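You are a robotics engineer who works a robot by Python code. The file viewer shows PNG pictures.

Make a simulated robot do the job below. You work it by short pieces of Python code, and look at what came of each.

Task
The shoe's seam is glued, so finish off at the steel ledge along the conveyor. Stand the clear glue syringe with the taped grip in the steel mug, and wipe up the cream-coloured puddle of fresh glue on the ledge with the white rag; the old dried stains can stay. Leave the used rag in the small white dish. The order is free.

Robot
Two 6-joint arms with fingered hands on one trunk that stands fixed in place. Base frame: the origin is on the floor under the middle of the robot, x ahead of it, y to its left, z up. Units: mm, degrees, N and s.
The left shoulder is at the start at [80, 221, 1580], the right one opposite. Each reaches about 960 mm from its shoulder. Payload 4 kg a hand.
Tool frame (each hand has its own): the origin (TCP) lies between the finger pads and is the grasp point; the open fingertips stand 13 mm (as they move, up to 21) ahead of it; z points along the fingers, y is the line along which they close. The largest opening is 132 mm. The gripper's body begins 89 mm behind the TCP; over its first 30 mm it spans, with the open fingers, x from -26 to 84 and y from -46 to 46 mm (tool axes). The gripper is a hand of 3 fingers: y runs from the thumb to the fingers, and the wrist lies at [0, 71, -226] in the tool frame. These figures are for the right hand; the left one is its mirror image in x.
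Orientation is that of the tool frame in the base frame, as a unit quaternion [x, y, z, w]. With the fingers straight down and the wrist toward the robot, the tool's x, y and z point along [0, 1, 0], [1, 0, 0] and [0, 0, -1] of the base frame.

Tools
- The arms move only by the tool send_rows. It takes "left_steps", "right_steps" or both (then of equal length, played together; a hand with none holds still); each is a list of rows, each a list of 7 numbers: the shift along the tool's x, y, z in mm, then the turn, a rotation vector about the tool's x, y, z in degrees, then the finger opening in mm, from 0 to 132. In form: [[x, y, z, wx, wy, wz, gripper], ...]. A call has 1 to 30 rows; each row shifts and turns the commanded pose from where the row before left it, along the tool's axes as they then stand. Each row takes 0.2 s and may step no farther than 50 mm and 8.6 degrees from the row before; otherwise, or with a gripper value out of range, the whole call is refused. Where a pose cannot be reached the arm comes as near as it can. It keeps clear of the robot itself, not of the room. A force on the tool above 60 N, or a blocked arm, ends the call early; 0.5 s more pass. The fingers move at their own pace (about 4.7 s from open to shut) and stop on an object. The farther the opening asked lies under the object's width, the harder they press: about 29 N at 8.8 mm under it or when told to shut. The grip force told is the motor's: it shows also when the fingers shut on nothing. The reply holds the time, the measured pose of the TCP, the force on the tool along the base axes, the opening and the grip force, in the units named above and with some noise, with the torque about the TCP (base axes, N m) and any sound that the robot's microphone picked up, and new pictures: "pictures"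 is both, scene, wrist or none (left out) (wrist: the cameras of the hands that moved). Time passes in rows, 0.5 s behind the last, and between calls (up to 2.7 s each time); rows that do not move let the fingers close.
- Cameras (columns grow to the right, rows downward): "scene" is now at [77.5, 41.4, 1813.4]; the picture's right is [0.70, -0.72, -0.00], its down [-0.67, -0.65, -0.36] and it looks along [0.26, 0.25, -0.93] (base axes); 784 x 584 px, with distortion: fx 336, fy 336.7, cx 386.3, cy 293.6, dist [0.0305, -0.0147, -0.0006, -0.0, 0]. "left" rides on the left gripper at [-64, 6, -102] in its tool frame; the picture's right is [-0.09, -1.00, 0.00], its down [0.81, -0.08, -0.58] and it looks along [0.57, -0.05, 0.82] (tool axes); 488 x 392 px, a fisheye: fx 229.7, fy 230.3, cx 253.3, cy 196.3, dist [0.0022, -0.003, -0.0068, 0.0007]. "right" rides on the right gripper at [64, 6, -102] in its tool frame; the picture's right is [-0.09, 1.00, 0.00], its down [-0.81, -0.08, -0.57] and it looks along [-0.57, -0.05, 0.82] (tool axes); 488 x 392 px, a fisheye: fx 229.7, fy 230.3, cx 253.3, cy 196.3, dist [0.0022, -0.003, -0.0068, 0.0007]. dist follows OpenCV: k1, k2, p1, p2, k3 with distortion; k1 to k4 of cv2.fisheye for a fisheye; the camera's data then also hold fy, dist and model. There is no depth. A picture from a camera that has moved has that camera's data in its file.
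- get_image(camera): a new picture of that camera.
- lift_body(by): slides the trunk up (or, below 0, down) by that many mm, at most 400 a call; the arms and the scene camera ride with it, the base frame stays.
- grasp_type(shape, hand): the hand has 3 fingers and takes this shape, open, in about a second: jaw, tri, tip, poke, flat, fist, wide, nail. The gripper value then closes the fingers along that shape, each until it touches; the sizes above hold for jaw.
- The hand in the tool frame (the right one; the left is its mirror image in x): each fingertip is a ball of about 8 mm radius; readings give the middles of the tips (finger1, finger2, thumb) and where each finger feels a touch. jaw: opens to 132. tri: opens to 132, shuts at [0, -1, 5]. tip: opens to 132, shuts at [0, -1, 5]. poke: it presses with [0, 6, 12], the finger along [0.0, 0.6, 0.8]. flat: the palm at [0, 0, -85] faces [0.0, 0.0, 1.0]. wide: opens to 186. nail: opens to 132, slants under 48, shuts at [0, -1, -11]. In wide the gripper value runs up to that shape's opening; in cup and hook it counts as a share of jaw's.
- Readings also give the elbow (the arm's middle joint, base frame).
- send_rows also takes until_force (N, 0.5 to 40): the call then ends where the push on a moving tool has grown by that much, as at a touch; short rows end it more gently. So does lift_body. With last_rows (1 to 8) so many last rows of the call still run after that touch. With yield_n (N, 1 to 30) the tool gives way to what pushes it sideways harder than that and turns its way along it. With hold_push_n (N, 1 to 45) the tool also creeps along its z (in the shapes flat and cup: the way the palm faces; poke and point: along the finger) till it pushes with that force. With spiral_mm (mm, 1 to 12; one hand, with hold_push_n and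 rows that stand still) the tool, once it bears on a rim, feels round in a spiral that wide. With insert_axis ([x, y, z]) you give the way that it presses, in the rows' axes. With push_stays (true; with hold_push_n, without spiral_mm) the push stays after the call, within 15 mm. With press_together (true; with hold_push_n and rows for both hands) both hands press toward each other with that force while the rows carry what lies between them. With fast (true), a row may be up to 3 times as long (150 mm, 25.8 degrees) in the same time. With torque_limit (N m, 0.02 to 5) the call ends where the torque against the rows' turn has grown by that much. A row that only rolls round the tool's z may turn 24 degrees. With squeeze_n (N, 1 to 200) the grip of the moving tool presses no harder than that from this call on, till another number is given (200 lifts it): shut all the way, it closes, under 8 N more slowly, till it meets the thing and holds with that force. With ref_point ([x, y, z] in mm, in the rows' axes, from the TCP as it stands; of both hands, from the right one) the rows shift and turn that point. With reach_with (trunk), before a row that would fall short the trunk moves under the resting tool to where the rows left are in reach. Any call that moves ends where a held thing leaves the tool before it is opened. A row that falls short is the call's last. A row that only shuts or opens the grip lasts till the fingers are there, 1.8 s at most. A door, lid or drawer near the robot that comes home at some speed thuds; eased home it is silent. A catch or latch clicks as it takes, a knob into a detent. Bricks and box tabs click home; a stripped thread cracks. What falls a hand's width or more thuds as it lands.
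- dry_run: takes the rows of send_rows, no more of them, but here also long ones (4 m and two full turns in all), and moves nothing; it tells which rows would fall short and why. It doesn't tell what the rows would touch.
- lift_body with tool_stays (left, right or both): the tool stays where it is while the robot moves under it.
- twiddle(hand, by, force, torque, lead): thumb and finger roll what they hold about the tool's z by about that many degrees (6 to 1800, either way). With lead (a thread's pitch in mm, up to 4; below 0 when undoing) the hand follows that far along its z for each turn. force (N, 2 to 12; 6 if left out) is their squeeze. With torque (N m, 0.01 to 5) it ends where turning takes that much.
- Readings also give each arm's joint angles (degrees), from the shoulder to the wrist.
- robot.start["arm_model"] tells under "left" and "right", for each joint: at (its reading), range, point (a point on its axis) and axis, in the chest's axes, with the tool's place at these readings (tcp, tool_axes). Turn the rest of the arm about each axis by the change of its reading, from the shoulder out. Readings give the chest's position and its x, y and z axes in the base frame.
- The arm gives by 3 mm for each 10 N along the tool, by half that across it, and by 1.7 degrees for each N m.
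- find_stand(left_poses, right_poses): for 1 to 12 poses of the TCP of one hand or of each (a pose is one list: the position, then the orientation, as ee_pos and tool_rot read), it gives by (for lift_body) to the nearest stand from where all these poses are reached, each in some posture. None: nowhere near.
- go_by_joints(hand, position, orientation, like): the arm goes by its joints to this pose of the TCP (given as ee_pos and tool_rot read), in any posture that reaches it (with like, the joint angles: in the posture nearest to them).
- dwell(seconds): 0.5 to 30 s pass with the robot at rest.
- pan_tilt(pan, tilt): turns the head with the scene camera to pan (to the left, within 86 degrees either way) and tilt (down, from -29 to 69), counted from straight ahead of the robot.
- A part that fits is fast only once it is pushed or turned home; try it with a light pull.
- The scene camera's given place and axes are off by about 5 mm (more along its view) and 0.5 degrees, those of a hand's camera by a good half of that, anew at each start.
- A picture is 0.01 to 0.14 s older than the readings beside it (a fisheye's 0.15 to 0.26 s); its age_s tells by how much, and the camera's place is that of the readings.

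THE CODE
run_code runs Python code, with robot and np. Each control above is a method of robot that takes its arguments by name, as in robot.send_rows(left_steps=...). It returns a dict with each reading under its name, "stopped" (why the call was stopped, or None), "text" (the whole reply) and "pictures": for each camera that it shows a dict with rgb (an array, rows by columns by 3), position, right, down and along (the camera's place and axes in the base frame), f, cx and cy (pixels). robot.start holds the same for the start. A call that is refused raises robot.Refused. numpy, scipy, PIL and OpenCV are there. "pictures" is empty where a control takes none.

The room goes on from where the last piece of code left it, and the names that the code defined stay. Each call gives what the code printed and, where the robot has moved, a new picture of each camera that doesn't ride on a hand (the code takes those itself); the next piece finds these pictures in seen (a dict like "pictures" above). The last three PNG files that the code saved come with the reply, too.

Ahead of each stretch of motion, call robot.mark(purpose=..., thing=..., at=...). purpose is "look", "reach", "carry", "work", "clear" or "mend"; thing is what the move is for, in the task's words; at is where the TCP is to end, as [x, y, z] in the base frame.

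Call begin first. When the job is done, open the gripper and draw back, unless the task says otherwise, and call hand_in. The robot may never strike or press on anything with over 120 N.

Request:
begin()

```text
The code runs in /workdir/runs/start0.
clock: 0.0
left_ee_pos: [728.0, 222.1, 1049.1]
left_tool_rot: [0.685, 0.685, 0.174, 0.175]
left_ft_force: [0.2, 0.7, 0.1]
left_ft_torque: [0.0, -0.04, 0.02]
left_grip_width: 131.8
left_grip_force: 0.1
left_shape: jaw
left_fingertips: [[-12.2, 74.0, 4.5], [11.7, 74.3, 5.7], [0.3, -75.7, 3.9]]
left_joint angles: [0.0, 36.7, 0.0, 56.7, 0.0, -104.5, 0.0]
left_elbow: [333.3, 220.9, 1299.0]
right_ee_pos: [562.8, 75.5, 1021.6]
right_tool_rot: [0.706, 0.708, -0.001, -0.001]
right_ft_force: [0.3, 0.0, -0.3]
right_ft_torque: [0.03, 0.01, 0.02]
right_grip_width: 131.9
right_grip_force: 0.0
right_shape: jaw
right_fingertips: [[12.4, 73.1, 5.8], [-12.1, 74.6, 5.6], [0.2, -74.9, 3.8]]
right_joint angles: [-28.3, 45.1, 0.0, 35.8, 19.7, -115.8, 31.3]
right_elbow: [336.8, -79.4, 1342.3]
trunk travel left (down, up): [-832.0, 8.0]
chest position: [5.3, 1.3, 1579.9]
chest axes: [[1.0, 0.0004, -0.0035], [-0.0004, 1.0, -0.0009], [0.0035, 0.0009, 1.0]]
head pan, tilt: [44.1, 68.8]
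at 0 s; pictures: scene
```

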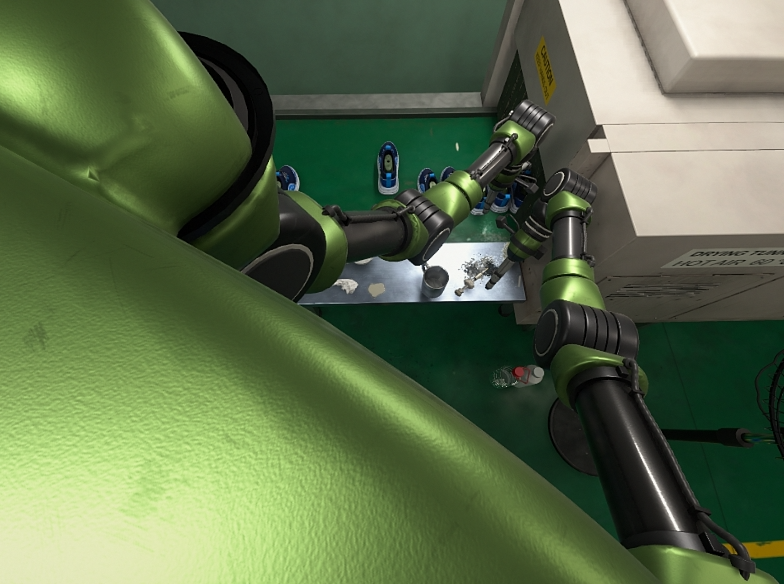

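```python
from PIL import Image
import cv2, json
print(robot.start.keys())
print(robot.start['arm_model'])
def save(p,name,scale=1,crop=None):
    im=Image.fromarray(p['rgb'])
    if crop: im=im.crop(crop)
    if scale!=1: im=im.resize((int(im.width*scale),int(im.height*scale)),Image.BICUBIC)
    im.save(name)
s=robot.get_image(camera='scene')
print(s.keys())
S0=s['pictures']['scene']
print({k:v for k,v in S0.items() if k!='rgb'})
save(S0,'s.png',5,(290,200,560,330))
L0=robot.get_image(camera='left')['pictures']['left']
R0=robot.get_image(camera='right')['pictures']['right']
print({k:v for k,v in L0.items() if k!='rgb'})
print({k:v for k,v in R0.items() if k!='rgb'})
save(L0,'l.png',2);save(R0,'r.png',2)
```

```text
dict_keys(['stopped', 'text', 'clock', 'left_ee_pos', 'left_tool_rot', 'left_ft_force', 'left_ft_torque', 'left_grip_width', 'left_grip_force', 'left_shape', 'left_fingertips', 'left_joint angles', 'left_elbow', 'right_ee_pos', 'right_tool_rot', 'right_ft_force', 'right_ft_torque', 'right_grip_width', 'right_grip_force', 'right_shape', 'right_fingertips', 'right_joint angles', 'right_elbow', 'trunk travel left (down, up)', 'chest position', 'chest axes', 'head pan, tilt', 'pictures', 'arm_model'])
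{'left': {'at': [0.0, 36.66, 0.0, 56.66, 0.0, -104.54, 0.0], 'range': [[-107.0, 107.0], [-66.0, 124.0], [0.0, 0.0], [2.0, 147.0], [-164.0, 164.0], [-115.0, 115.0], [-172.0, 172.0]], 'point': [[74.0, 219.4, 104.2], [74.4, 219.5, 0.6], [141.9, 219.5, -89.4], [329.7, 219.7, -276.6], [441.3, 219.7, -307.8], [673.4, 219.7, -293.5], [660.1, 219.8, -362.2]], 'axis': [[-0.0035, -0.0009, 1.0], [0.0, -1.0, -0.0009], [0.0, 0.0, 0.0], [0.0, -1.0, -0.0009], [-0.9981, 0.0001, -0.0615], [0.0, -1.0, -0.0009], [0.191, -0.0009, 0.9816]], 'slides': [False, False, False, False, False, False, False], 'tcp': [720.9, 219.9, -525.1], 'tool_axes': [[0.0001, 1.0, 0.0009], [0.8747, -0.0005, 0.4846], [0.4846, 0.0008, -0.8747]]}, 'right': {'at': [-28.29, 45.05, 0.0, 35.82, 19.7, -115.83, 31.29], 'range': [[-107.0, 107.0], [-66.0, 124.0], [0.0, 0.0], [2.0, 147.0], [-164.0, 164.0], [-115.0, 115.0], [-172.0, 172.0]], 'point': [[74.0, -222.3, 103.8], [74.4, -222.2, 0.2], [144.8, -184.4, -79.0], [332.6, -83.5, -236.8], [422.6, -35.1, -291.3], [624.9, 73.7, -327.4], [580.3, 73.7, -381.3]], 'axis': [[0.0035, 0.0009, -1.0], [0.4739, -0.8806, 0.0009], [0.0, 0.0, 0.0], [0.4739, -0.8806, 0.0009], [0.87, 0.468, -0.1551], [0.4003, -0.8541, -0.3321], [-0.6383, 0.0002, -0.7698]], 'slides': [False, False, False, False, False, False, False], 'tcp': [555.6, 73.8, -553.4], 'tool_axes': [[-0.0005, 1.0, 0.0006], [1.0, 0.0005, 0.0059], [0.0059, 0.0007, -1.0]]}}
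dict_keys(['stopped', 'text', 'taken', 'pictures'])
{'position': array([  77.5,   41.4, 1813.4]), 'right': array([ 0.6963, -0.7177, -0.0018]), 'down': array([-0.6702, -0.6493, -0.3594]), 'along': array([ 0.2568,  0.2515, -0.9332]), 'f': 336.0, 'cx': 386.3, 'cy': 293.6, 'fy': 336.7, 'dist': array([ 0.0305, -0.0147, -0.0006, -0.    ,  0.    ]), 'model': 'radial', 'age_s': 0.04}
{'position': array([ 684. ,  159.5, 1142.1]), 'right': array([-0.8751, -0.0941, -0.4747]), 'down': array([-0.3415,  0.8151,  0.468 ]), 'along': array([ 0.3429,  0.5716, -0.7454]), 'f': 229.7, 'cx': 253.3, 'cy': 196.3, 'fy': 230.3, 'dist': array([ 0.0022, -0.003 , -0.0068,  0.0007]), 'model': 'fisheye', 'age_s': 0.206}
{'position': array([ 568.4,  139.8, 1123.3]), 'right': array([ 9.957e-01, -9.310e-02, -7.000e-04]), 'down': array([-0.0757, -0.8136,  0.5766]), 'along': array([-0.0543, -0.574 , -0.8171]), 'f': 229.7, 'cx': 253.3, 'cy': 196.3, 'fy': 230.3, 'dist': array([ 0.0022, -0.003 , -0.0068,  0.0007]), 'model': 'fisheye', 'age_s': 0.206}
at 0 s; pictures: s.png, l.png, r.png
```

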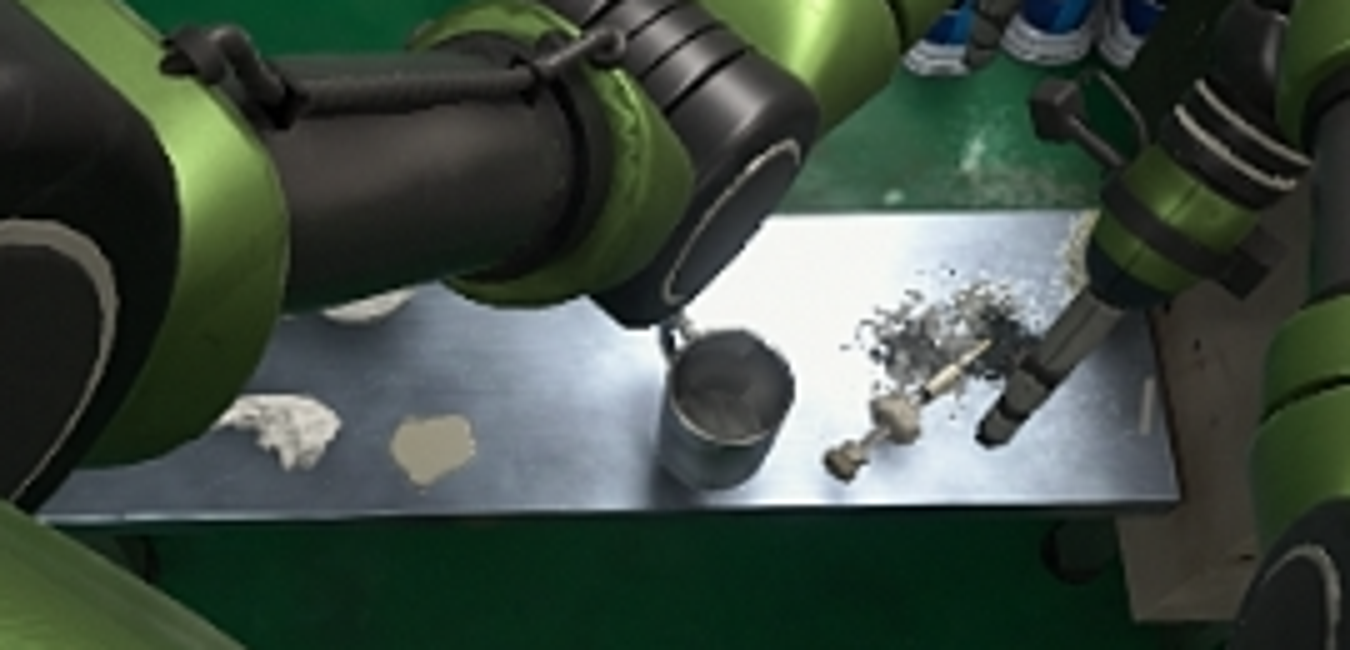

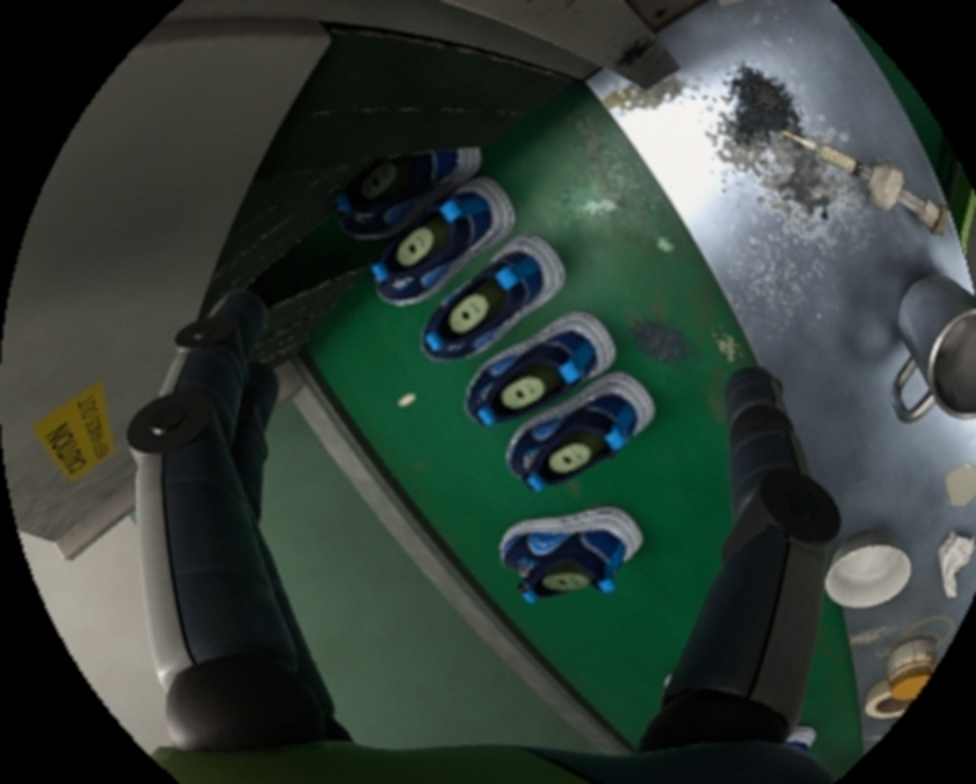

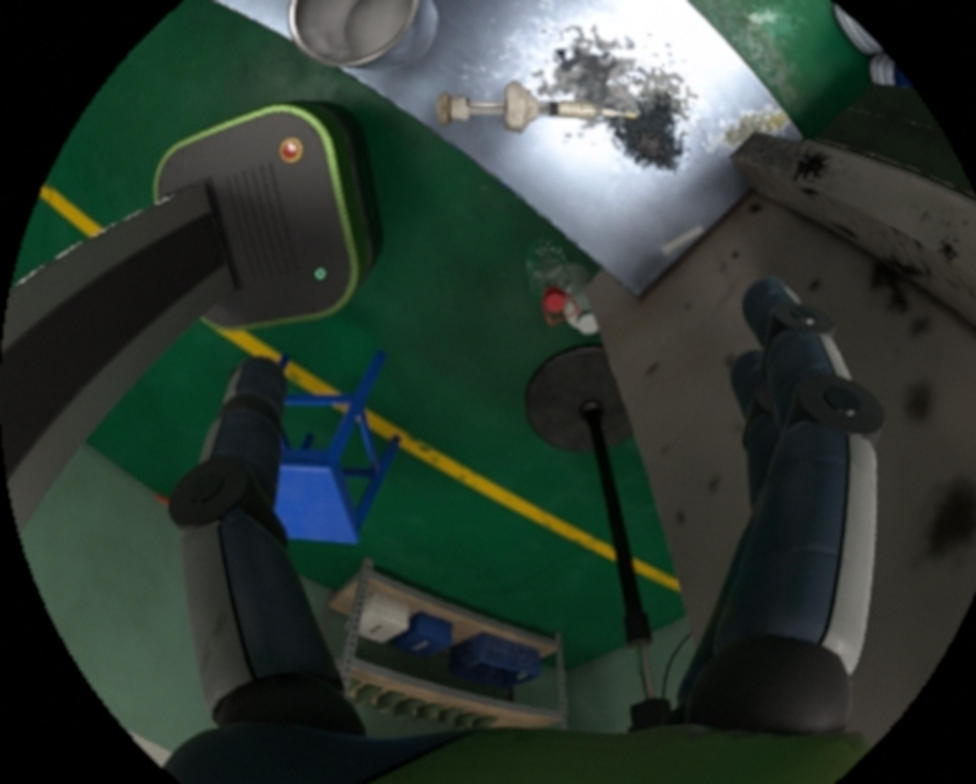

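```python
from scipy.spatial.transform import Rotation as Rot, Slerp
np.set_printoptions(precision=1,suppress=True)
def KK(p): return np.array([[p['f'],0,p['cx']],[0,p['fy'],p['cy']],[0,0,1.]])
def CR(p): return np.array([p['right'],p['down'],p['along']]).T
def ray(p,u,v):
    pt=np.array([[[u,v]]],float)
    if p['model']=='fisheye': n=cv2.fisheye.undistortPoints(pt,KK(p),np.array(p['dist'],float))[0,0]
    else: n=cv2.undistortPoints(pt,KK(p),np.array(p['dist'],float))[0,0]
    d=CR(p)@np.array([n[0],n[1],1]); return np.array(p['position'],float),d/np.linalg.norm(d)
def proj(p,X):
    X=np.atleast_2d(np.array(X,float)); c=(X-p['position'])@CR(p)
    if p['model']=='fisheye':
        r=np.hypot(c[:,0],c[:,1]); th=np.arctan2(r,c[:,2]); k=p['dist']
        td=th*(1+k[0]*th**2+k[1]*th**4+k[2]*th**6+k[3]*th**8)
        return np.c_[p['cx']+p['f']*td*c[:,0]/r,p['cy']+p['fy']*td*c[:,1]/r]
    return cv2.projectPoints(c,np.zeros(3),np.zeros(3),KK(p),np.array(p['dist'],float))[0][:,0]
def onz(p,u,v,z):
    o,d=ray(p,u,v); return o+d*(z-o[2])/d[2]
def tri(*obs):
    A=np.zeros((3,3));b=np.zeros(3);rs=[ray(*o) for o in obs]
    for o,d in rs:
        M=np.eye(3)-np.outer(d,d);A+=M;b+=M@o
    X=np.linalg.solve(A,b)
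    return X,[round(float(np.linalg.norm(np.cross(X-o,d))),1) for o,d in rs]
def sc(x,y,x0=290,y0=200,s=5): return (x0+(x+.5)/s-.5,y0+(y+.5)/s-.5)
def h(x,y): return sc(x,y,0,0,2)
print('tip',tri((S0,*sc(990,343)),(L0,*h(783,133)),(R0,*h(638,116))))
print('grip',tri((S0,*sc(897,418)),(L0,*h(886,186)),(R0,*h(518,106))))
print('pl',tri((S0,*sc(845,461)),(L0,*h(933,217)),(R0,*h(453,108))))
print('puddle',tri((S0,*sc(433,448)),(L0,*h(965,485))))
print('rag',tri((S0,*sc(295,428)),(L0,*h(955,555))))
print('corner',tri((S0,*sc(1179,498)),(R0,*h(640,296))))
save(R0,'r.png',6,(120,0,360,120))
save(L0,'l.png',6,(340,20,488,230))
save(L0,'l2.png',6,(380,200,488,392))
```

```text
tip (array([660.3, 134.2, 790.1]), [2.6, 1.2, 2.2])
grip (array([576.3, 143.7, 788. ]), [3.5, 2.0, 1.7])
pl (array([530.8, 148.3, 784.5]), [4.3, 1.7, 2.6])
puddle (array([353.5, 355.6, 761.6]), [4.6, 4.6])
rag (array([297.9, 432.9, 767.3]), [2.6, 2.6])
corner (array([667.7, -19.2, 770. ]), [1.0, 1.0])
at 0 s; pictures: r.png, l.png, l2.png
```

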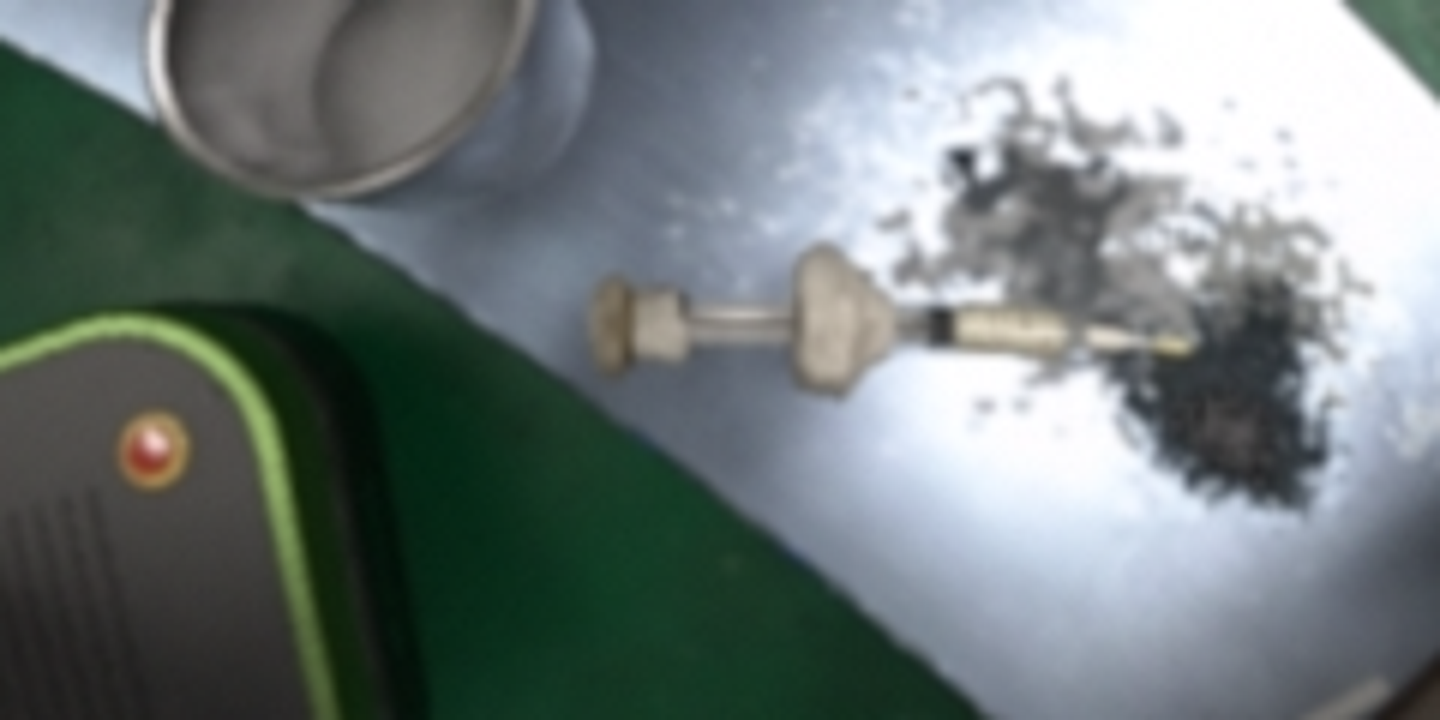

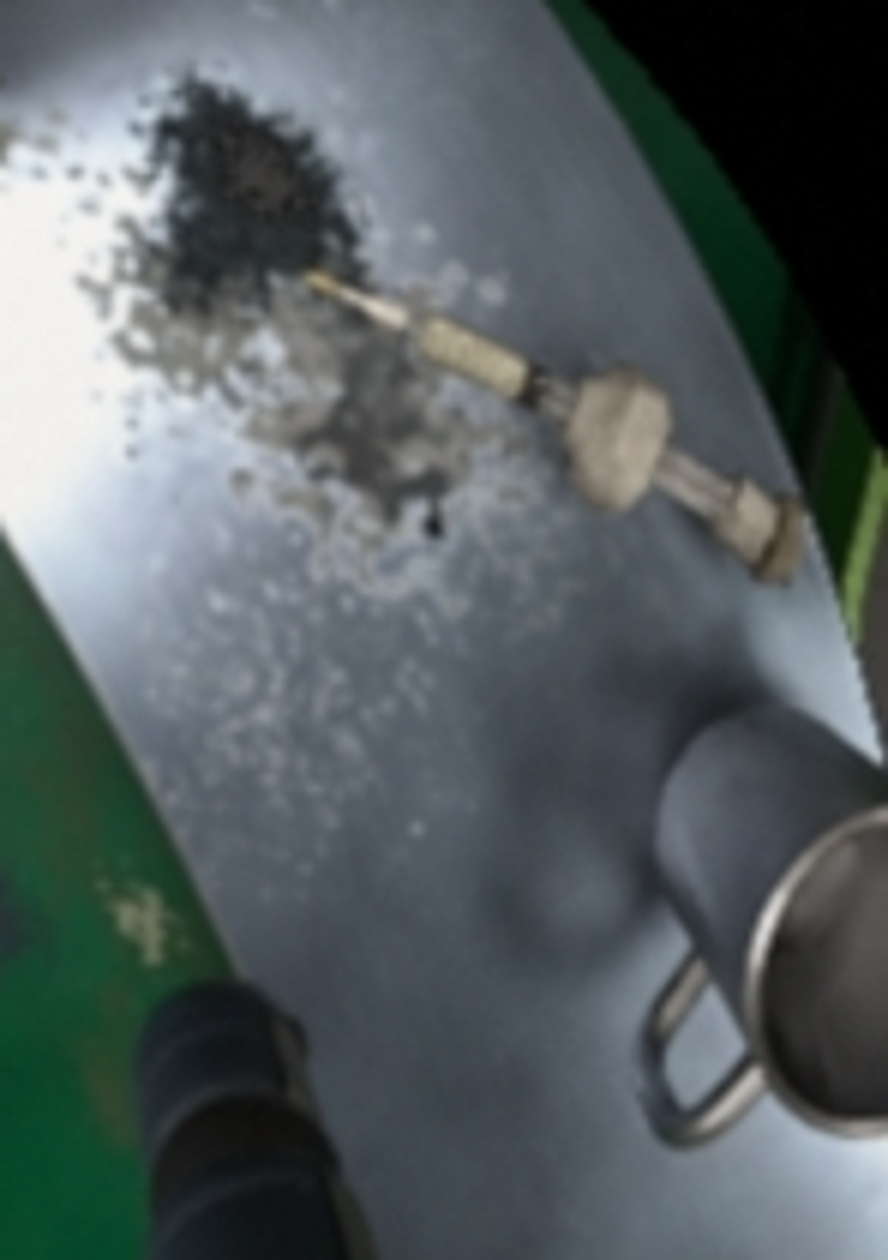

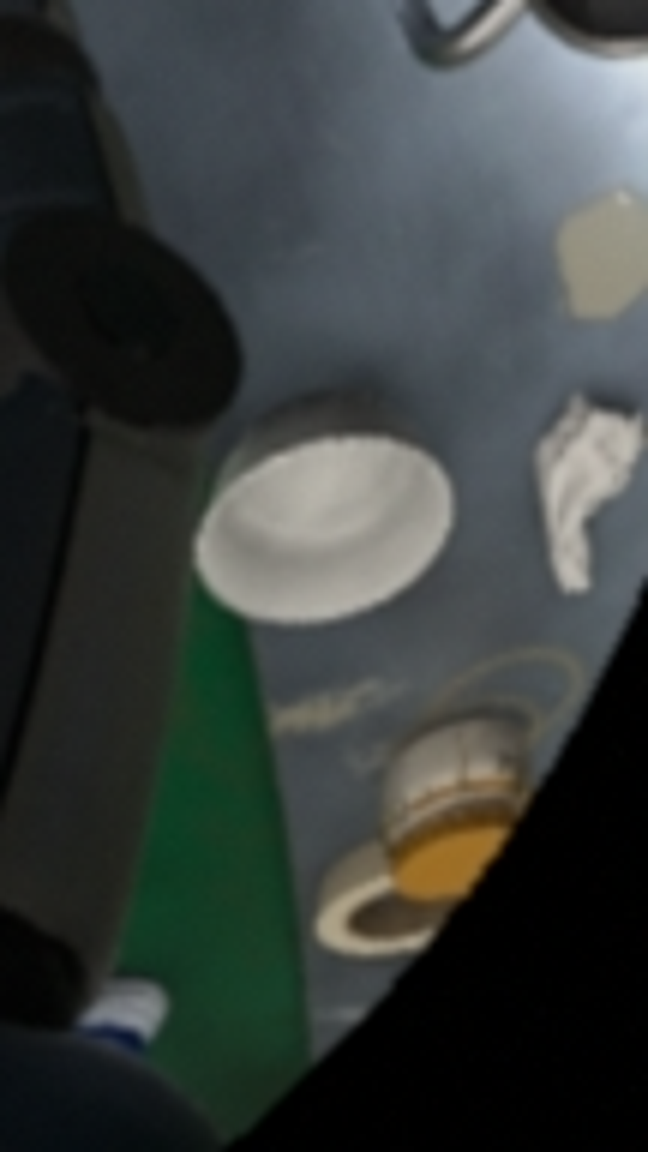

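```python
def ortho(p,z,x0,x1,y0,y1,s=2,grid=50):
    # image: up=+x, left=+y
    W=int((y1-y0)*s);H=int((x1-x0)*s)
    ys=y1-(np.arange(W)+.5)/s; xs=x1-(np.arange(H)+.5)/s
    Y,X=np.meshgrid(ys,xs)
    uv=proj(p,np.c_[X.ravel(),Y.ravel(),np.full(X.size,z)]).reshape(H,W,2).astype(np.float32)
    im=cv2.remap(p['rgb'],uv[...,0],uv[...,1],cv2.INTER_CUBIC).copy()
    if grid:
        ov=im.copy()
        for x in range(int(np.ceil(x0/grid))*grid,int(x1)+1,grid):
            r=int((x1-x)*s);cv2.line(ov,(0,r),(W,r),(255,0,0),1);cv2.putText(im,str(x),(2,r-2),0,.45,(255,255,0),1);cv2.putText(ov,str(x),(2,r-2),0,.45,(255,255,0),1)
        for y in range(int(np.ceil(y0/grid))*grid,int(y1)+1,grid):
            c=int((y1-y)*s);cv2.line(ov,(c,0),(c,H),(255,0,0),1);cv2.putText(im,str(y),(c+2,12),0,.45,(255,255,0),1);cv2.putText(ov,str(y),(c+2,12),0,.45,(255,255,0),1)
        im=cv2.addWeighted(im,.65,ov,.35,0)
    return im
Image.fromarray(ortho(S0,770,100,900,-100,750,1.3)).save('a.png')
Image.fromarray(ortho(L0,770,100,900,-100,750,1.3)).save('b.png')
Image.fromarray(ortho(R0,770,100,900,-100,750,1.3)).save('c.png')
rR=lambda x,y:sc(x,y,120,0,6); lL=lambda x,y:sc(x,y,340,20,6); l2=lambda x,y:sc(x,y,380,200,6)
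print('spot',tri((L0,*lL(433,522)),(R0,*rR(962,160))))
print('tip',tri((L0,*lL(308,276)),(R0,*rR(1195,347))))
print('black',tri((L0,*lL(535,383)),(R0,*rR(940,327))))
print('grip',tri((L0,*lL(620,440)),(R0,*rR(835,322))))
print('end',tri((L0,*lL(783,540)),(R0,*rR(610,327))))
from scipy.optimize import least_squares
obs=[(S0,sc(*q)) for q in [(670,385),(735,328),(795,385),(730,443),(688,343),(777,345),(688,425),(775,425)]]+[(R0,rR(*q)) for q in [(155,30),(175,120),(240,180),(310,195),(400,170),(480,105),(530,20)]]+[(L0,lL(*q)) for q in [(870,818),(800,865),(758,950),(760,1040),(800,1100),(860,1128)]]
def res(v,obs): return [np.linalg.norm(onz(p,*q,v[2])[:2]-v[:2])-v[3] for p,q in obs]
r=least_squares(res,[470,230,870,40],args=(obs,));print(r.x,r.fun)
```

```text
spot (array([611.8, 182.5, 755.3]), [0.6, 0.6])
tip (array([661.4, 132.4, 782.2]), [0.2, 0.2])
black (array([600.3, 137.9, 782.5]), [0.6, 0.6])
grip (array([575.8, 141.6, 784.8]), [0.2, 0.2])
end (array([524.1, 145.9, 784.9]), [0.4, 0.4])
[489.5 223.1 855.9  38.3] [ 3.9  3.8 -2.6 -1.8  5.2  1.7  1.7 -6.1 -1.9 -0.4  2.   3.2  2.5  1.
  0.7  0.8  0.2 -1.4 -3.6 -5.3 -3.4]
at 0 s; pictures: a.png, b.png, c.png
```

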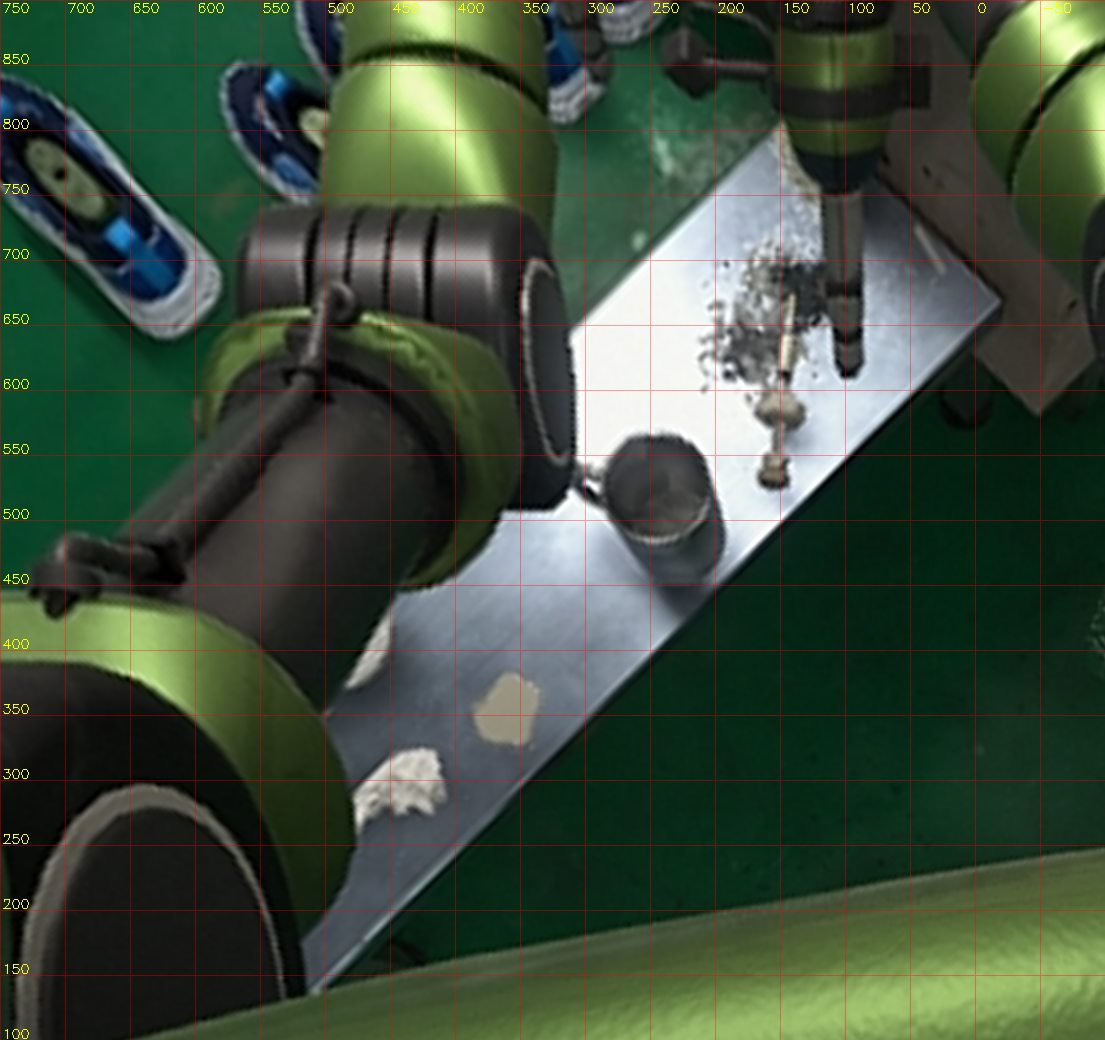

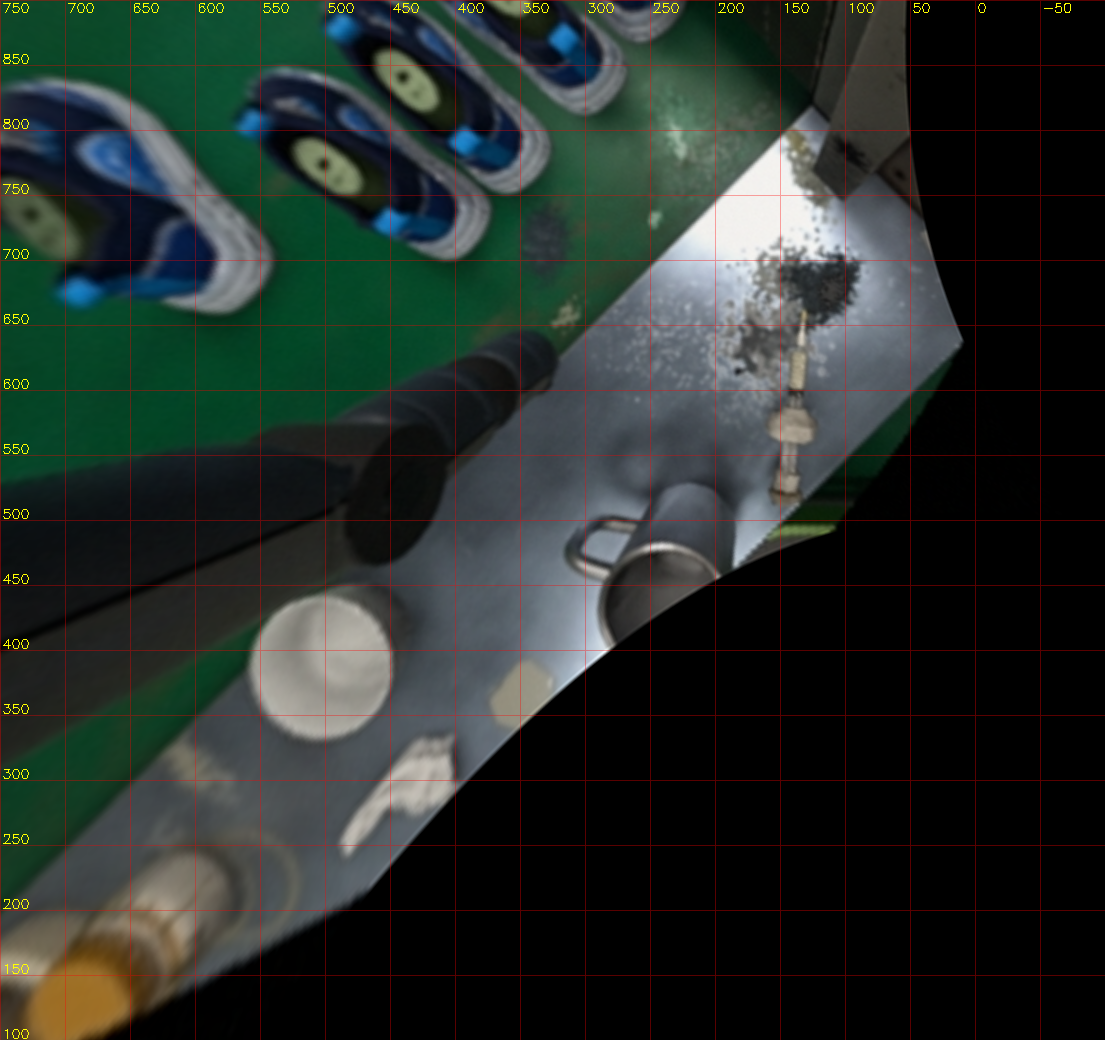

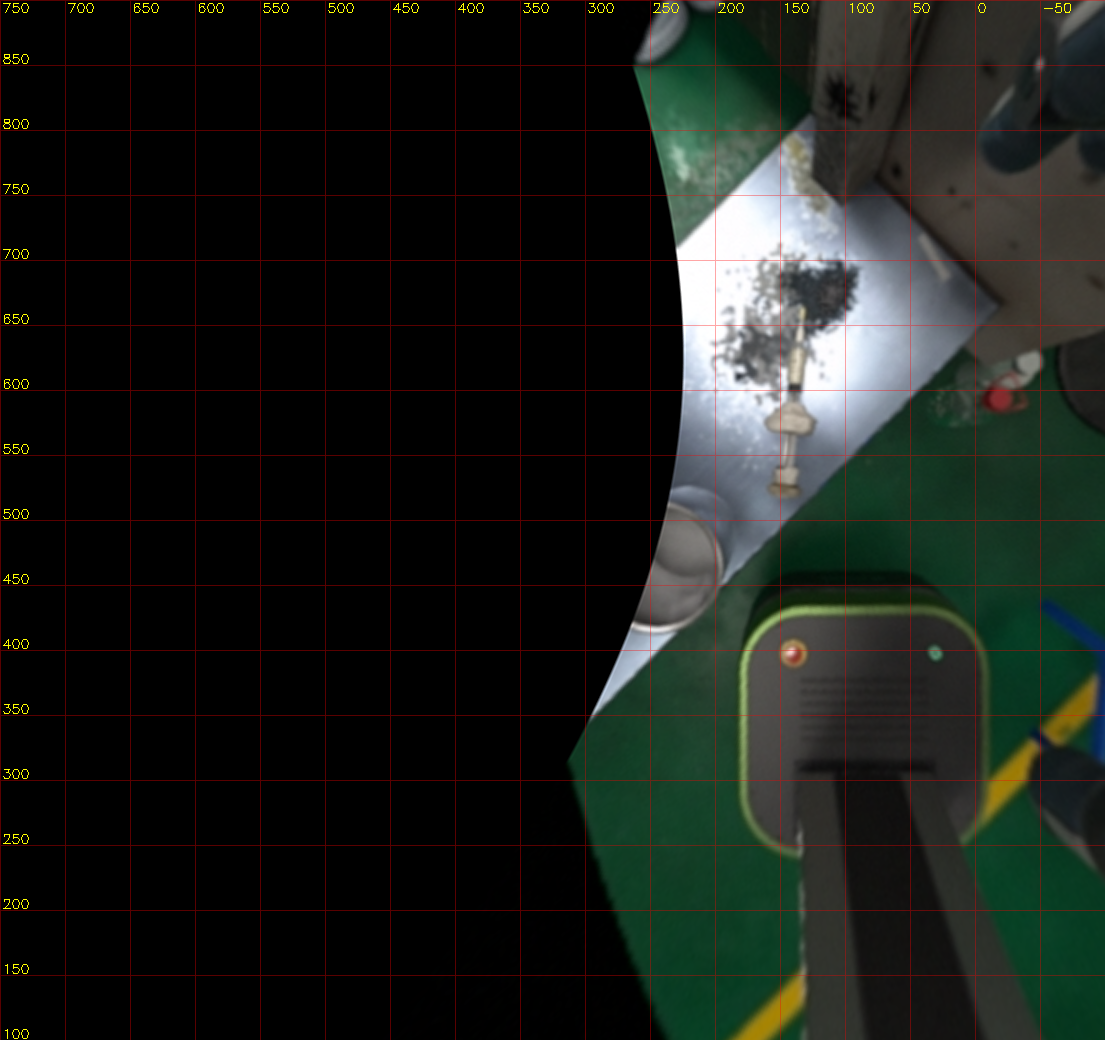

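```python
AM=robot.start['arm_model']
st=robot.start
def fk(hand,q,chest=None):
    m=AM[hand]; R=np.eye(3); t=np.zeros(3); pts=[]
    for i in range(7):
        a=np.array(m['axis'][i]);p=np.array(m['point'][i]); pts.append(R@p+t)
        if np.linalg.norm(a)<.5: continue
        Ri=Rot.from_rotvec(a/np.linalg.norm(a)*np.radians(q[i]-m['at'][i])).as_matrix()
        t=t+R@(p-Ri@p); R=R@Ri
    C=np.array(st['chest axes']).T; c=np.array(st['chest position']) if chest is None else np.array(chest)
    return c+C@(R@np.array(m['tcp'])+t), C@R@np.array(m['tool_axes']).T, [c+C@p for p in pts]
idx=[0,1,3,4,5,6]
def ik(hand,P,R,q0,chest=None):
    rg=np.array(AM[hand]['range'])[idx]
    def f(v):
        q=np.zeros(7);q[idx]=v;p,r,_=fk(hand,q,chest)
        return np.r_[p-P,Rot.from_matrix(r@R.T).as_rotvec()*300]
    r=least_squares(f,np.clip(np.array(q0)[idx],rg[:,0]+.1,rg[:,1]-.1),bounds=(rg[:,0],rg[:,1]))
    q=np.zeros(7);q[idx]=r.x;return q,np.linalg.norm(r.fun)
def un(v): v=np.array(v,float);return v/np.linalg.norm(v)
def frame(z,x):
    z=un(z);x=np.array(x,float);x=un(x-z*(x@z));return np.c_[x,np.cross(z,x),z]
def dirv(az,el=0): a=np.radians(az);e=np.radians(el);return np.array([np.cos(a)*np.cos(e),np.sin(a)*np.cos(e),np.sin(e)])
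def pose(P,R): return list(map(float,P))+list(map(float,Rot.from_matrix(R).as_quat()))
Rg=frame([0,0,-1],dirv(-5.6)); Pg=np.array([575,142,783.])
for dz in (0,-100,-150,-200):
    ch=np.array(st['chest position'])+[0,0,dz]
    q,e=ik('right',Pg,Rg,st['right_joint angles'],ch);print(dz,'grasp',q,round(e,1))
    for psi in (90,110,135):
        Rr=frame(dirv(psi,-15),[0,0,-1]); sl=Slerp([0,1],Rot.from_matrix([Rg,Rr]));qq=q
        m=[]
        for s_ in np.linspace(0,1,8):
            qq,e=ik('right',(1-s_)*(Pg+[0,0,80])+s_*np.array([490,223,970]),sl(s_).as_matrix(),qq,ch);m.append(round(e))
        qq,e=ik('right',[490,223,885],Rr,qq,ch)
        print('   ',psi,qq,round(e,1),m,fk('right',qq,ch)[2][5])
    for az in (45,90,135,-45):
        for P in ([300,435,780],[357,355,780],[410,480,830]):
            q,e=ik('left',P,frame([0,0,-1],dirv(az)),st['left_joint angles'],ch);print('   L',az,P,q,round(e,1))
print(proj(S0,[[745,105,z] for z in (770,1000,1200,1300,1400)]))
save(S0,'s.png',3,(460,0,784,340))
```

```text
0 grasp [-31.7  37.9   0.   12.1  60.8 -33.2  79.3] 78.6
    90 [-34.4  27.2   0.   12.1 159.3 -38.4  92.2] 30.0 [28, 20, 13, 5, 0, 0, 0, 0] [403.8   1.6 975.6]
    110 [-28.7  30.9   0.   12.1 124.4 -43.4 113. ] 58.2 [28, 26, 24, 22, 19, 15, 10, 3] [ 457.3  -14.1 1001.7]
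    135 [-26.3  35.8   0.   12.1  97.1 -54.6 125.1] 105.1 [28, 32, 37, 42, 48, 52, 55, 56] [ 508.3   -8.6 1040.5]
   L 45 [300, 435, 780] [ 31.2  -0.3   0.   61.3 -40.  -76.2 -61. ] 0.0
   L 45 [357, 355, 780] [ 14.4   3.3   0.   57.  -33.8 -84.5 -48.7] 0.0
   L 45 [410, 480, 830] [ 28.8  15.5   0.   50.6 -38.6 -81.6 -62.6] 0.0
   L 90 [300, 435, 780] [ 36.3   7.6   0.   51.6 -22.4 -93.  -30.6] 0.0
   L 90 [357, 355, 780] [ 21.1   9.9   0.   48.5 -13.5 -96.3 -18. ] 0.0
   L 90 [410, 480, 830] [ 32.8  26.7   0.   32.8 -20.5 -94.4 -28. ] 0.0
   L 135 [300, 435, 780] [ 44.3  10.9   0.   47.1   0.4 -98.    0.6] 0.0
   L 135 [357, 355, 780] [ 29.3  10.4   0.   47.8  10.1 -97.   13.3] 0.0
   L 135 [410, 480, 830] [ 39.1  32.2   0.   22.8   3.8 -94.8   4.8] 0.0
   L -45 [300, 435, 780] [  42.6  -12.4    0.    73.1   -6.6  -20.8 -172. ] 4.8
   L -45 [357, 355, 780] [  20.3  -11.6    0.    72.4  -34.9  -28.  -129. ] 0.0
   L -45 [410, 480, 830] [  36.7    0.3    0.    70.2  -10.3  -31.2 -164.8] 0.0
-100 grasp [-31.1  44.3   0.   12.1  51.2 -40.7  91.1] 16.1
    90 [-33.6  11.6   0.   53.8 129.4 -19.6 126. ] 0.0 [0, 0, 0, 0, 0, 0, 0, 9] [419.3   5.2 943.4]
    110 [-27.2  27.6   0.   28.6 110.3 -44.2 132.9] 0.0 [0, 0, 0, 0, 0, 0, 0, 0] [498.1  -5.9 943.4]
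    135 [-25.4  40.7   0.   12.1  93.8 -60.8 132.9] 47.5 [0, 0, 0, 0, 0, 2, 4, 3] [552.3   4.  984.1]
   L 45 [300, 435, 780] [ 31.2  -7.9   0.   87.7 -38.6 -90.8 -73. ] 0.0
   L 45 [357, 355, 780] [  14.4   -4.6    0.    84.4  -34.3 -100.8  -59.6] 0.0
   L 45 [410, 480, 830] [ 28.8   8.9   0.   77.5 -38.5 -97.5 -75.1] 0.0
   L 90 [300, 435, 780] [  36.3   -0.9    0.    80.6  -24.2 -111.8  -38.9] 0.0
   L 90 [357, 355, 780] [  21.3    0.7    0.    77.9  -15.  -115.   -23.4] 7.4
   L 90 [410, 480, 830] [  33.1   16.6    0.    66.   -22.9 -115.   -37.1] 8.6
   L 135 [300, 435, 780] [  44.3    1.3    0.    75.8    0.5 -115.     0.8] 19.0
   L 135 [357, 355, 780] [  29.     1.     0.    77.    11.3 -115.    17.5] 12.5
   L 135 [410, 480, 830] [  38.9   21.9    0.    54.7    4.3 -115.     6.7] 31.5
   L -45 [300, 435, 780] [  41.3  -19.7    0.    97.5   -6.3  -37.9 -172. ] 9.6
   L -45 [357, 355, 780] [  20.3  -18.8    0.    96.9  -23.1  -43.2 -143.3] 0.0
   L -45 [410, 480, 830] [  36.7   -4.4    0.    92.8   -7.1  -48.9 -169. ] 0.0
-150 grasp [-30.9  37.4   0.   33.7  40.7 -52.4 106.4] 0.0
    90 [-33.6   7.3   0.   68.7  97.8 -15.2 159. ] 0.0 [0, 0, 0, 0, 0, 0, 22, 34] [419.3   5.2 943.4]
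    110 [-27.2  19.    0.   52.5  93.8 -40.9 155.2] 0.0 [0, 0, 0, 0, 0, 0, 0, 17] [498.1  -5.9 943.4]
    135 [-25.1  43.6   0.   12.1  92.2 -63.8 136.9] 20.9 [0, 0, 0, 0, 0, 0, 0, 0] [575.   11.7 960.5]
   L 45 [300, 435, 780] [ 31.2  -9.5   0.   97.7 -39.  -97.4 -78.3] 0.0
   L 45 [357, 355, 780] [  14.4   -6.2    0.    94.6  -35.5 -107.8  -64.6] 0.0
   L 45 [410, 480, 830] [  28.8    8.     0.    86.9  -39.5 -104.1  -80.6] 0.0
   L 90 [300, 435, 780] [  37.5   -3.9    0.    90.5  -25.7 -115.   -43.3] 20.0
   L 90 [357, 355, 780] [  22.7   -3.5    0.    87.6  -16.1 -115.   -26.6] 43.9
   L 90 [410, 480, 830] [  34.3   14.5    0.    73.2  -24.3 -115.   -41.2] 46.9
   L 135 [300, 435, 780] [  44.2   -3.4    0.    85.9    0.5 -115.     0.9] 57.3
   L 135 [357, 355, 780] [  28.    -3.4    0.    86.8   12.1 -115.    20. ] 49.8
   L 135 [410, 480, 830] [  38.7   23.4    0.    55.2    4.6 -115.     7.4] 74.2
   L -45 [300, 435, 780] [  40.7  -21.6    0.   107.4   -6.3  -45.9 -172. ] 11.8
   L -45 [357, 355, 780] [  20.3  -20.6    0.   106.9  -20.3  -50.8 -147.4] 0.0
   L -45 [410, 480, 830] [  36.7   -4.9    0.   101.6   -6.3  -57.2 -170.2] 0.0
-200 grasp [-30.6  56.6   0.    2.   47.1 -46.6  96.6] 33.0
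    90 [-30.4  40.8   0.    2.  145.2 -48.8 107.6] 102.5 [65, 72, 81, 93, 106, 121, 137, 152] [491.9  21.  843.9]
    110 [-25.8  46.1   0.    2.  114.4 -55.  126.2] 62.1 [65, 65, 67, 70, 76, 84, 94, 106] [552.8   7.8 890.5]
    135 [-25.   51.5   0.    2.   93.1 -66.6 135.2] 1.7 [65, 57, 50, 43, 39, 37, 37, 40] [595.7  19.6 942.1]
   L 45 [300, 435, 780] [  31.2  -10.     0.   106.6  -40.  -103.8  -83.7] 0.0
   L 45 [357, 355, 780] [  14.4   -6.7    0.   103.4  -37.4 -114.5  -70. ] 0.0
   L 45 [410, 480, 830] [  28.8    8.4    0.    94.7  -41.2 -110.4  -86.2] 0.0
   L 90 [300, 435, 780] [  39.4   -7.4    0.   100.   -27.1 -115.   -48.2] 51.1
   L 90 [357, 355, 780] [  24.1   -8.     0.    97.9  -17.2 -115.   -30.1] 77.2
   L 90 [410, 480, 830] [  35.4   11.4    0.    82.7  -26.  -115.   -45.8] 82.3
   L 135 [300, 435, 780] [  44.2   -8.6    0.    96.8    0.6 -115.     1. ] 92.1
   L 135 [357, 355, 780] [  26.8   -8.2    0.    97.4   13.1 -115.    22.8] 83.8
   L 135 [410, 480, 830] [  38.4   16.1    0.    70.8    5.1 -115.     8.6] 115.7
   L -45 [300, 435, 780] [  40.1  -22.5    0.   116.4   -6.3  -54.  -172. ] 14.0
   L -45 [357, 355, 780] [  20.3  -21.4    0.   115.8  -18.4  -58.4 -150.7] 0.0
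   L -45 [410, 480, 830] [  36.7   -4.3    0.   109.4   -5.8  -65.5 -171.2] 0.0
[[508.6 260.5]
 [536.6 223.2]
 [574.1 173.4]
 [600.9 137.7]
 [636.4  90.4]]
at 0 s; pictures: s.png
```

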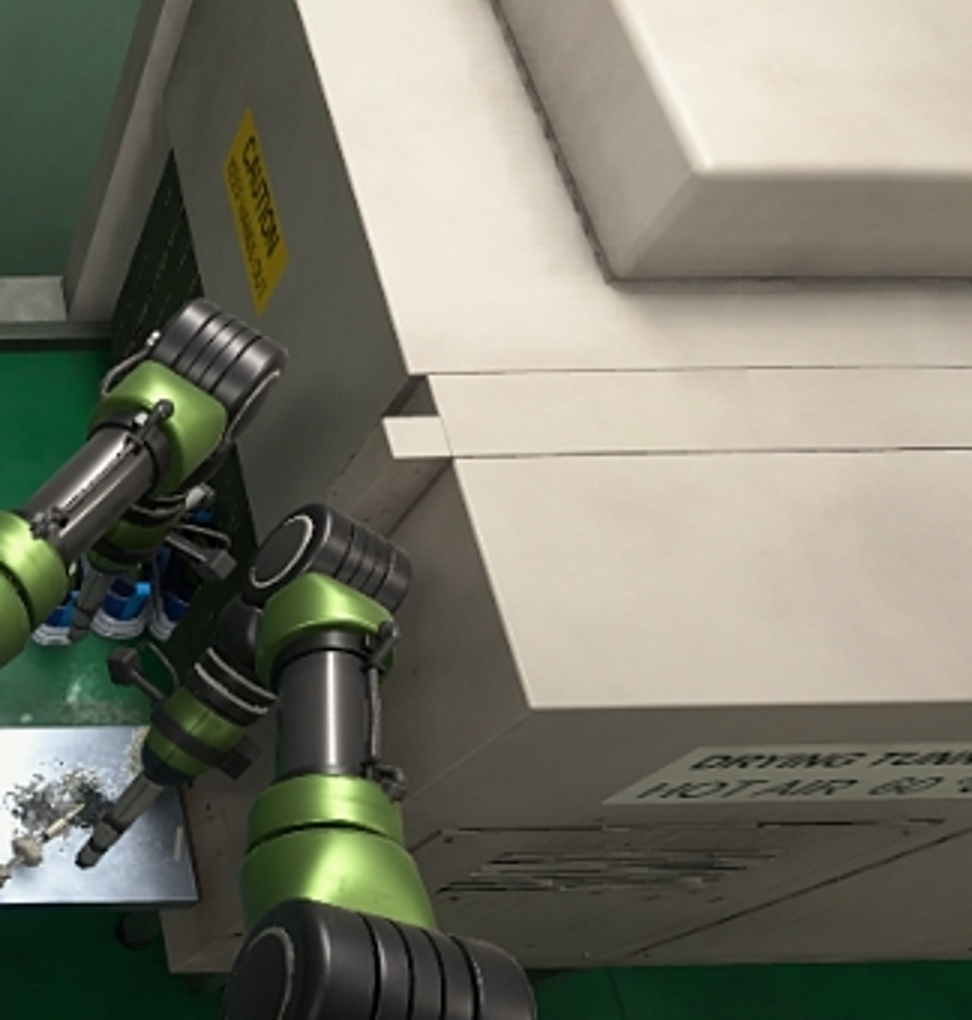

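```python
print('tunnel corner',onz(S0,636,236,1270),onz(S0,516,324,0))
last=dict(robot.start)
def cur(hand): return np.array(last[hand+'_ee_pos'],float),Rot.from_quat(last[hand+'_tool_rot']).as_matrix()
def rows_from(poses,grips):
    out=[]
    for (p0,r0),(p1,r1),g in zip(poses[:-1],poses[1:],grips):
        out.append([float(v) for v in np.r_[r0.T@(p1-p0),np.degrees(Rot.from_matrix(r0.T@r1).as_rotvec()),g]])
    return out
def bez(P,t):
    P=[np.array(p,float) for p in P]
    while len(P)>1: P=[(1-t)*a+t*b for a,b in zip(P[:-1],P[1:])]
    return P[0]
def ease(t): return .5*t+.5*(3*t*t-2*t**3)
def path(hand,P,R=None,g=None,via=(),step=35,ang=7,start=None,nmin=2,rwin=(0,1)):
    p0,r0=cur(hand) if start is None else start
    if R is None:R=r0
    sl=Slerp([0,1],Rot.from_matrix([r0,R]))
    for n in range(nmin,61):
        ts=[ease(k/n) for k in range(n+1)]
        ps=[(bez([p0,*via,P],t),sl(np.clip((t-rwin[0])/(rwin[1]-rwin[0]),0,1)).as_matrix()) for t in ts]
        rows=rows_from(ps,[g]*n);a=np.array(rows)
        if np.linalg.norm(a[:,:3],axis=1).max()<=step and np.linalg.norm(a[:,3:6],axis=1).max()<=ang:break
    return rows
def show(r,hand):
    print('t',r.get('clock'),'stopped',r['stopped'])
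    for k in ('ee_pos','tool_rot','ft_force','ft_torque','grip_width','grip_force','fingertips','joint angles'): print(' ',k,r.get(hand+'_'+k))
    print('  chest',r.get('chest position'))
    for k in r:
        if k not in robot.start: print('  +',k,r[k])
def send(hand,rows,**kw):
    global last
    r=robot.send_rows(**{hand+'_steps':rows},**kw);last=r;show(r,hand);return r
def img(c): return robot.get_image(camera=c)['pictures'][c]
RL=frame([0,0,-1],dirv(135))
P=[303,432,870]
rows=path('left',P,RL,85,via=[[400,400,1010]],step=45)
print(len(rows),robot.dry_run(left_steps=rows)['text'])
```

```text
tunnel corner [ 625.1  -61.6 1270. ] [ 948.5 -114.     0. ]
16 left hand would fall short: row 4, 5, 6, 7, 8 (row 4: joint 5 at its end (1 is at the shoulder); short by 31.0 mm and 2.0 degrees; no clear posture reaches the last pose from here; it does with the tool turned by [15.0, 0.0, 0.0] degrees about the base axes; with reach_with the robot looks for a place from which the rows are in reach)
left fingertips at the last pose, as now bent (base frame): [[363.0, 475.0, 866.0], [346.0, 492.0, 866.0], [249.0, 378.0, 867.0]]
at 0 s; pictures: scene
```

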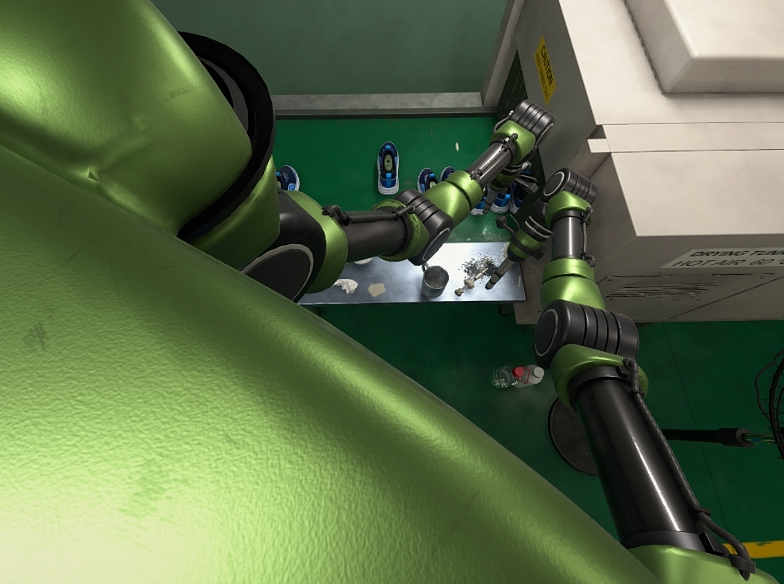

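```python
def jpath(hand,P,R,g,step=40,ang=7,lift=0):
    ch=last['chest position'];p0,r0=cur(hand)
    q0,e0=ik(hand,p0,r0,last[hand+'_joint angles'],ch);q1,e1=ik(hand,P,R,q0,ch);print(q0,q1,e0,e1)
    for n in range(3,61):
        ps=[]
        for k in range(n+1):
            t=ease(k/n);p,r,_=fk(hand,q0+(q1-q0)*t,ch);ps.append((p+[0,0,lift*4*t*(1-t)],Rot.from_matrix(r).as_matrix()))
        ps[0]=(p0,r0);ps[-1]=(np.array(P,float),R)
        rows=rows_from(ps,[g]*n);a=np.array(rows)
        if np.linalg.norm(a[:,:3],axis=1).max()<=step and np.linalg.norm(a[:,3:6],axis=1).max()<=ang:break
    return rows,ps
RLh=frame(dirv(45,-83),dirv(135))
rows,ps=jpath('left',[303,430,865],RLh,85,step=45)
print(np.array([p for p,r in ps]))
print(len(rows),robot.dry_run(left_steps=rows)['text'])
```

```text
[   0.1   37.7    0.    54.4    0.  -103.5   -0.2] [  43.3   -2.5    0.    80.9    1.  -111.3    1.7] 2.360508948720863e-13 9.99511592019872e-13
[[ 728.   222.1 1049.1]
 [ 717.1  239.8 1038.8]
 [ 702.2  261.4 1026.1]
 [ 683.1  285.8 1011.4]
 [ 660.   311.4  995.5]
 [ 632.9  336.9  979. ]
 [ 602.4  361.   962.5]
 [ 569.1  382.7  946.4]
 [ 533.9  401.2  931.3]
 [ 497.8  415.9  917.4]
 [ 461.8  426.5  905. ]
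 [ 427.2  433.4  894.3]
 [ 394.7  436.7  885.3]
 [ 365.5  437.2  878. ]
 [ 340.   435.7  872.3]
 [ 319.1  433.   868. ]
 [ 303.   430.   865. ]]
16 every row is in reach
left fingertips at the last pose, as now bent (base frame): [[363.0, 473.0, 870.0], [346.0, 490.0, 870.0], [250.0, 377.0, 853.0]]
at 0 s; pictures: scene
```

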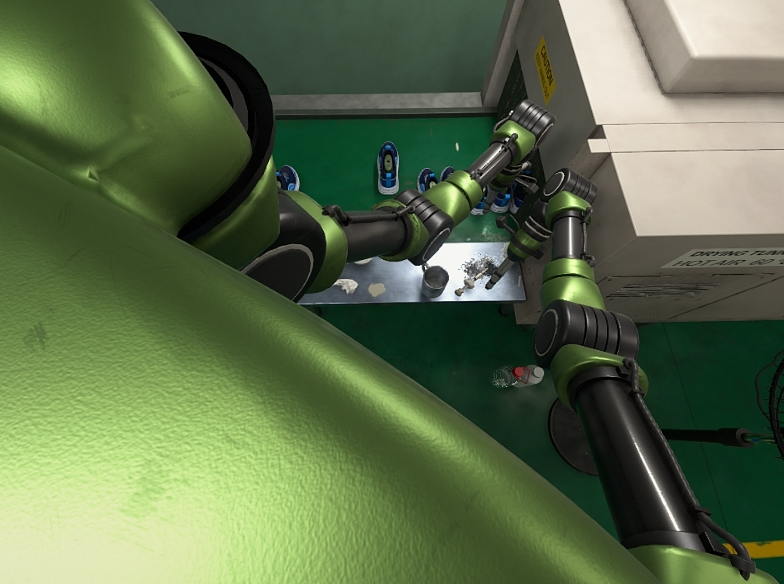

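```python
robot.mark(purpose='reach',thing='white rag',at=[303,430,865])
r=send('left',rows)
L1=img('left');S1=img('scene')
save(L1,'l.png',2.5)
Image.fromarray(ortho(L1,770,200,480,290,570,3.5,20)).save('b.png')
```

```text
t 4.5 stopped None
  ee_pos [302.7, 427.7, 865.8]
  tool_rot [0.383, 0.921, 0.057, 0.024]
  ft_force [-0.2, -1.0, -0.4]
  ft_torque [-0.01, -0.01, -0.01]
  grip_width 84.7
  grip_force 0.0
  fingertips [[-11.9, 50.9, 6.1], [12.3, 51.2, 5.9], [0.3, -51.0, 4.1]]
  joint angles [43.5, -3.3, 0.0, 82.0, 0.9, -111.5, 1.3]
  chest [3.4, 2.1, 1579.1]
  + left joints allow a turn about the tool's z of [170.0, -160.0]
at 5 s; pictures: scene, l.png, b.png
```

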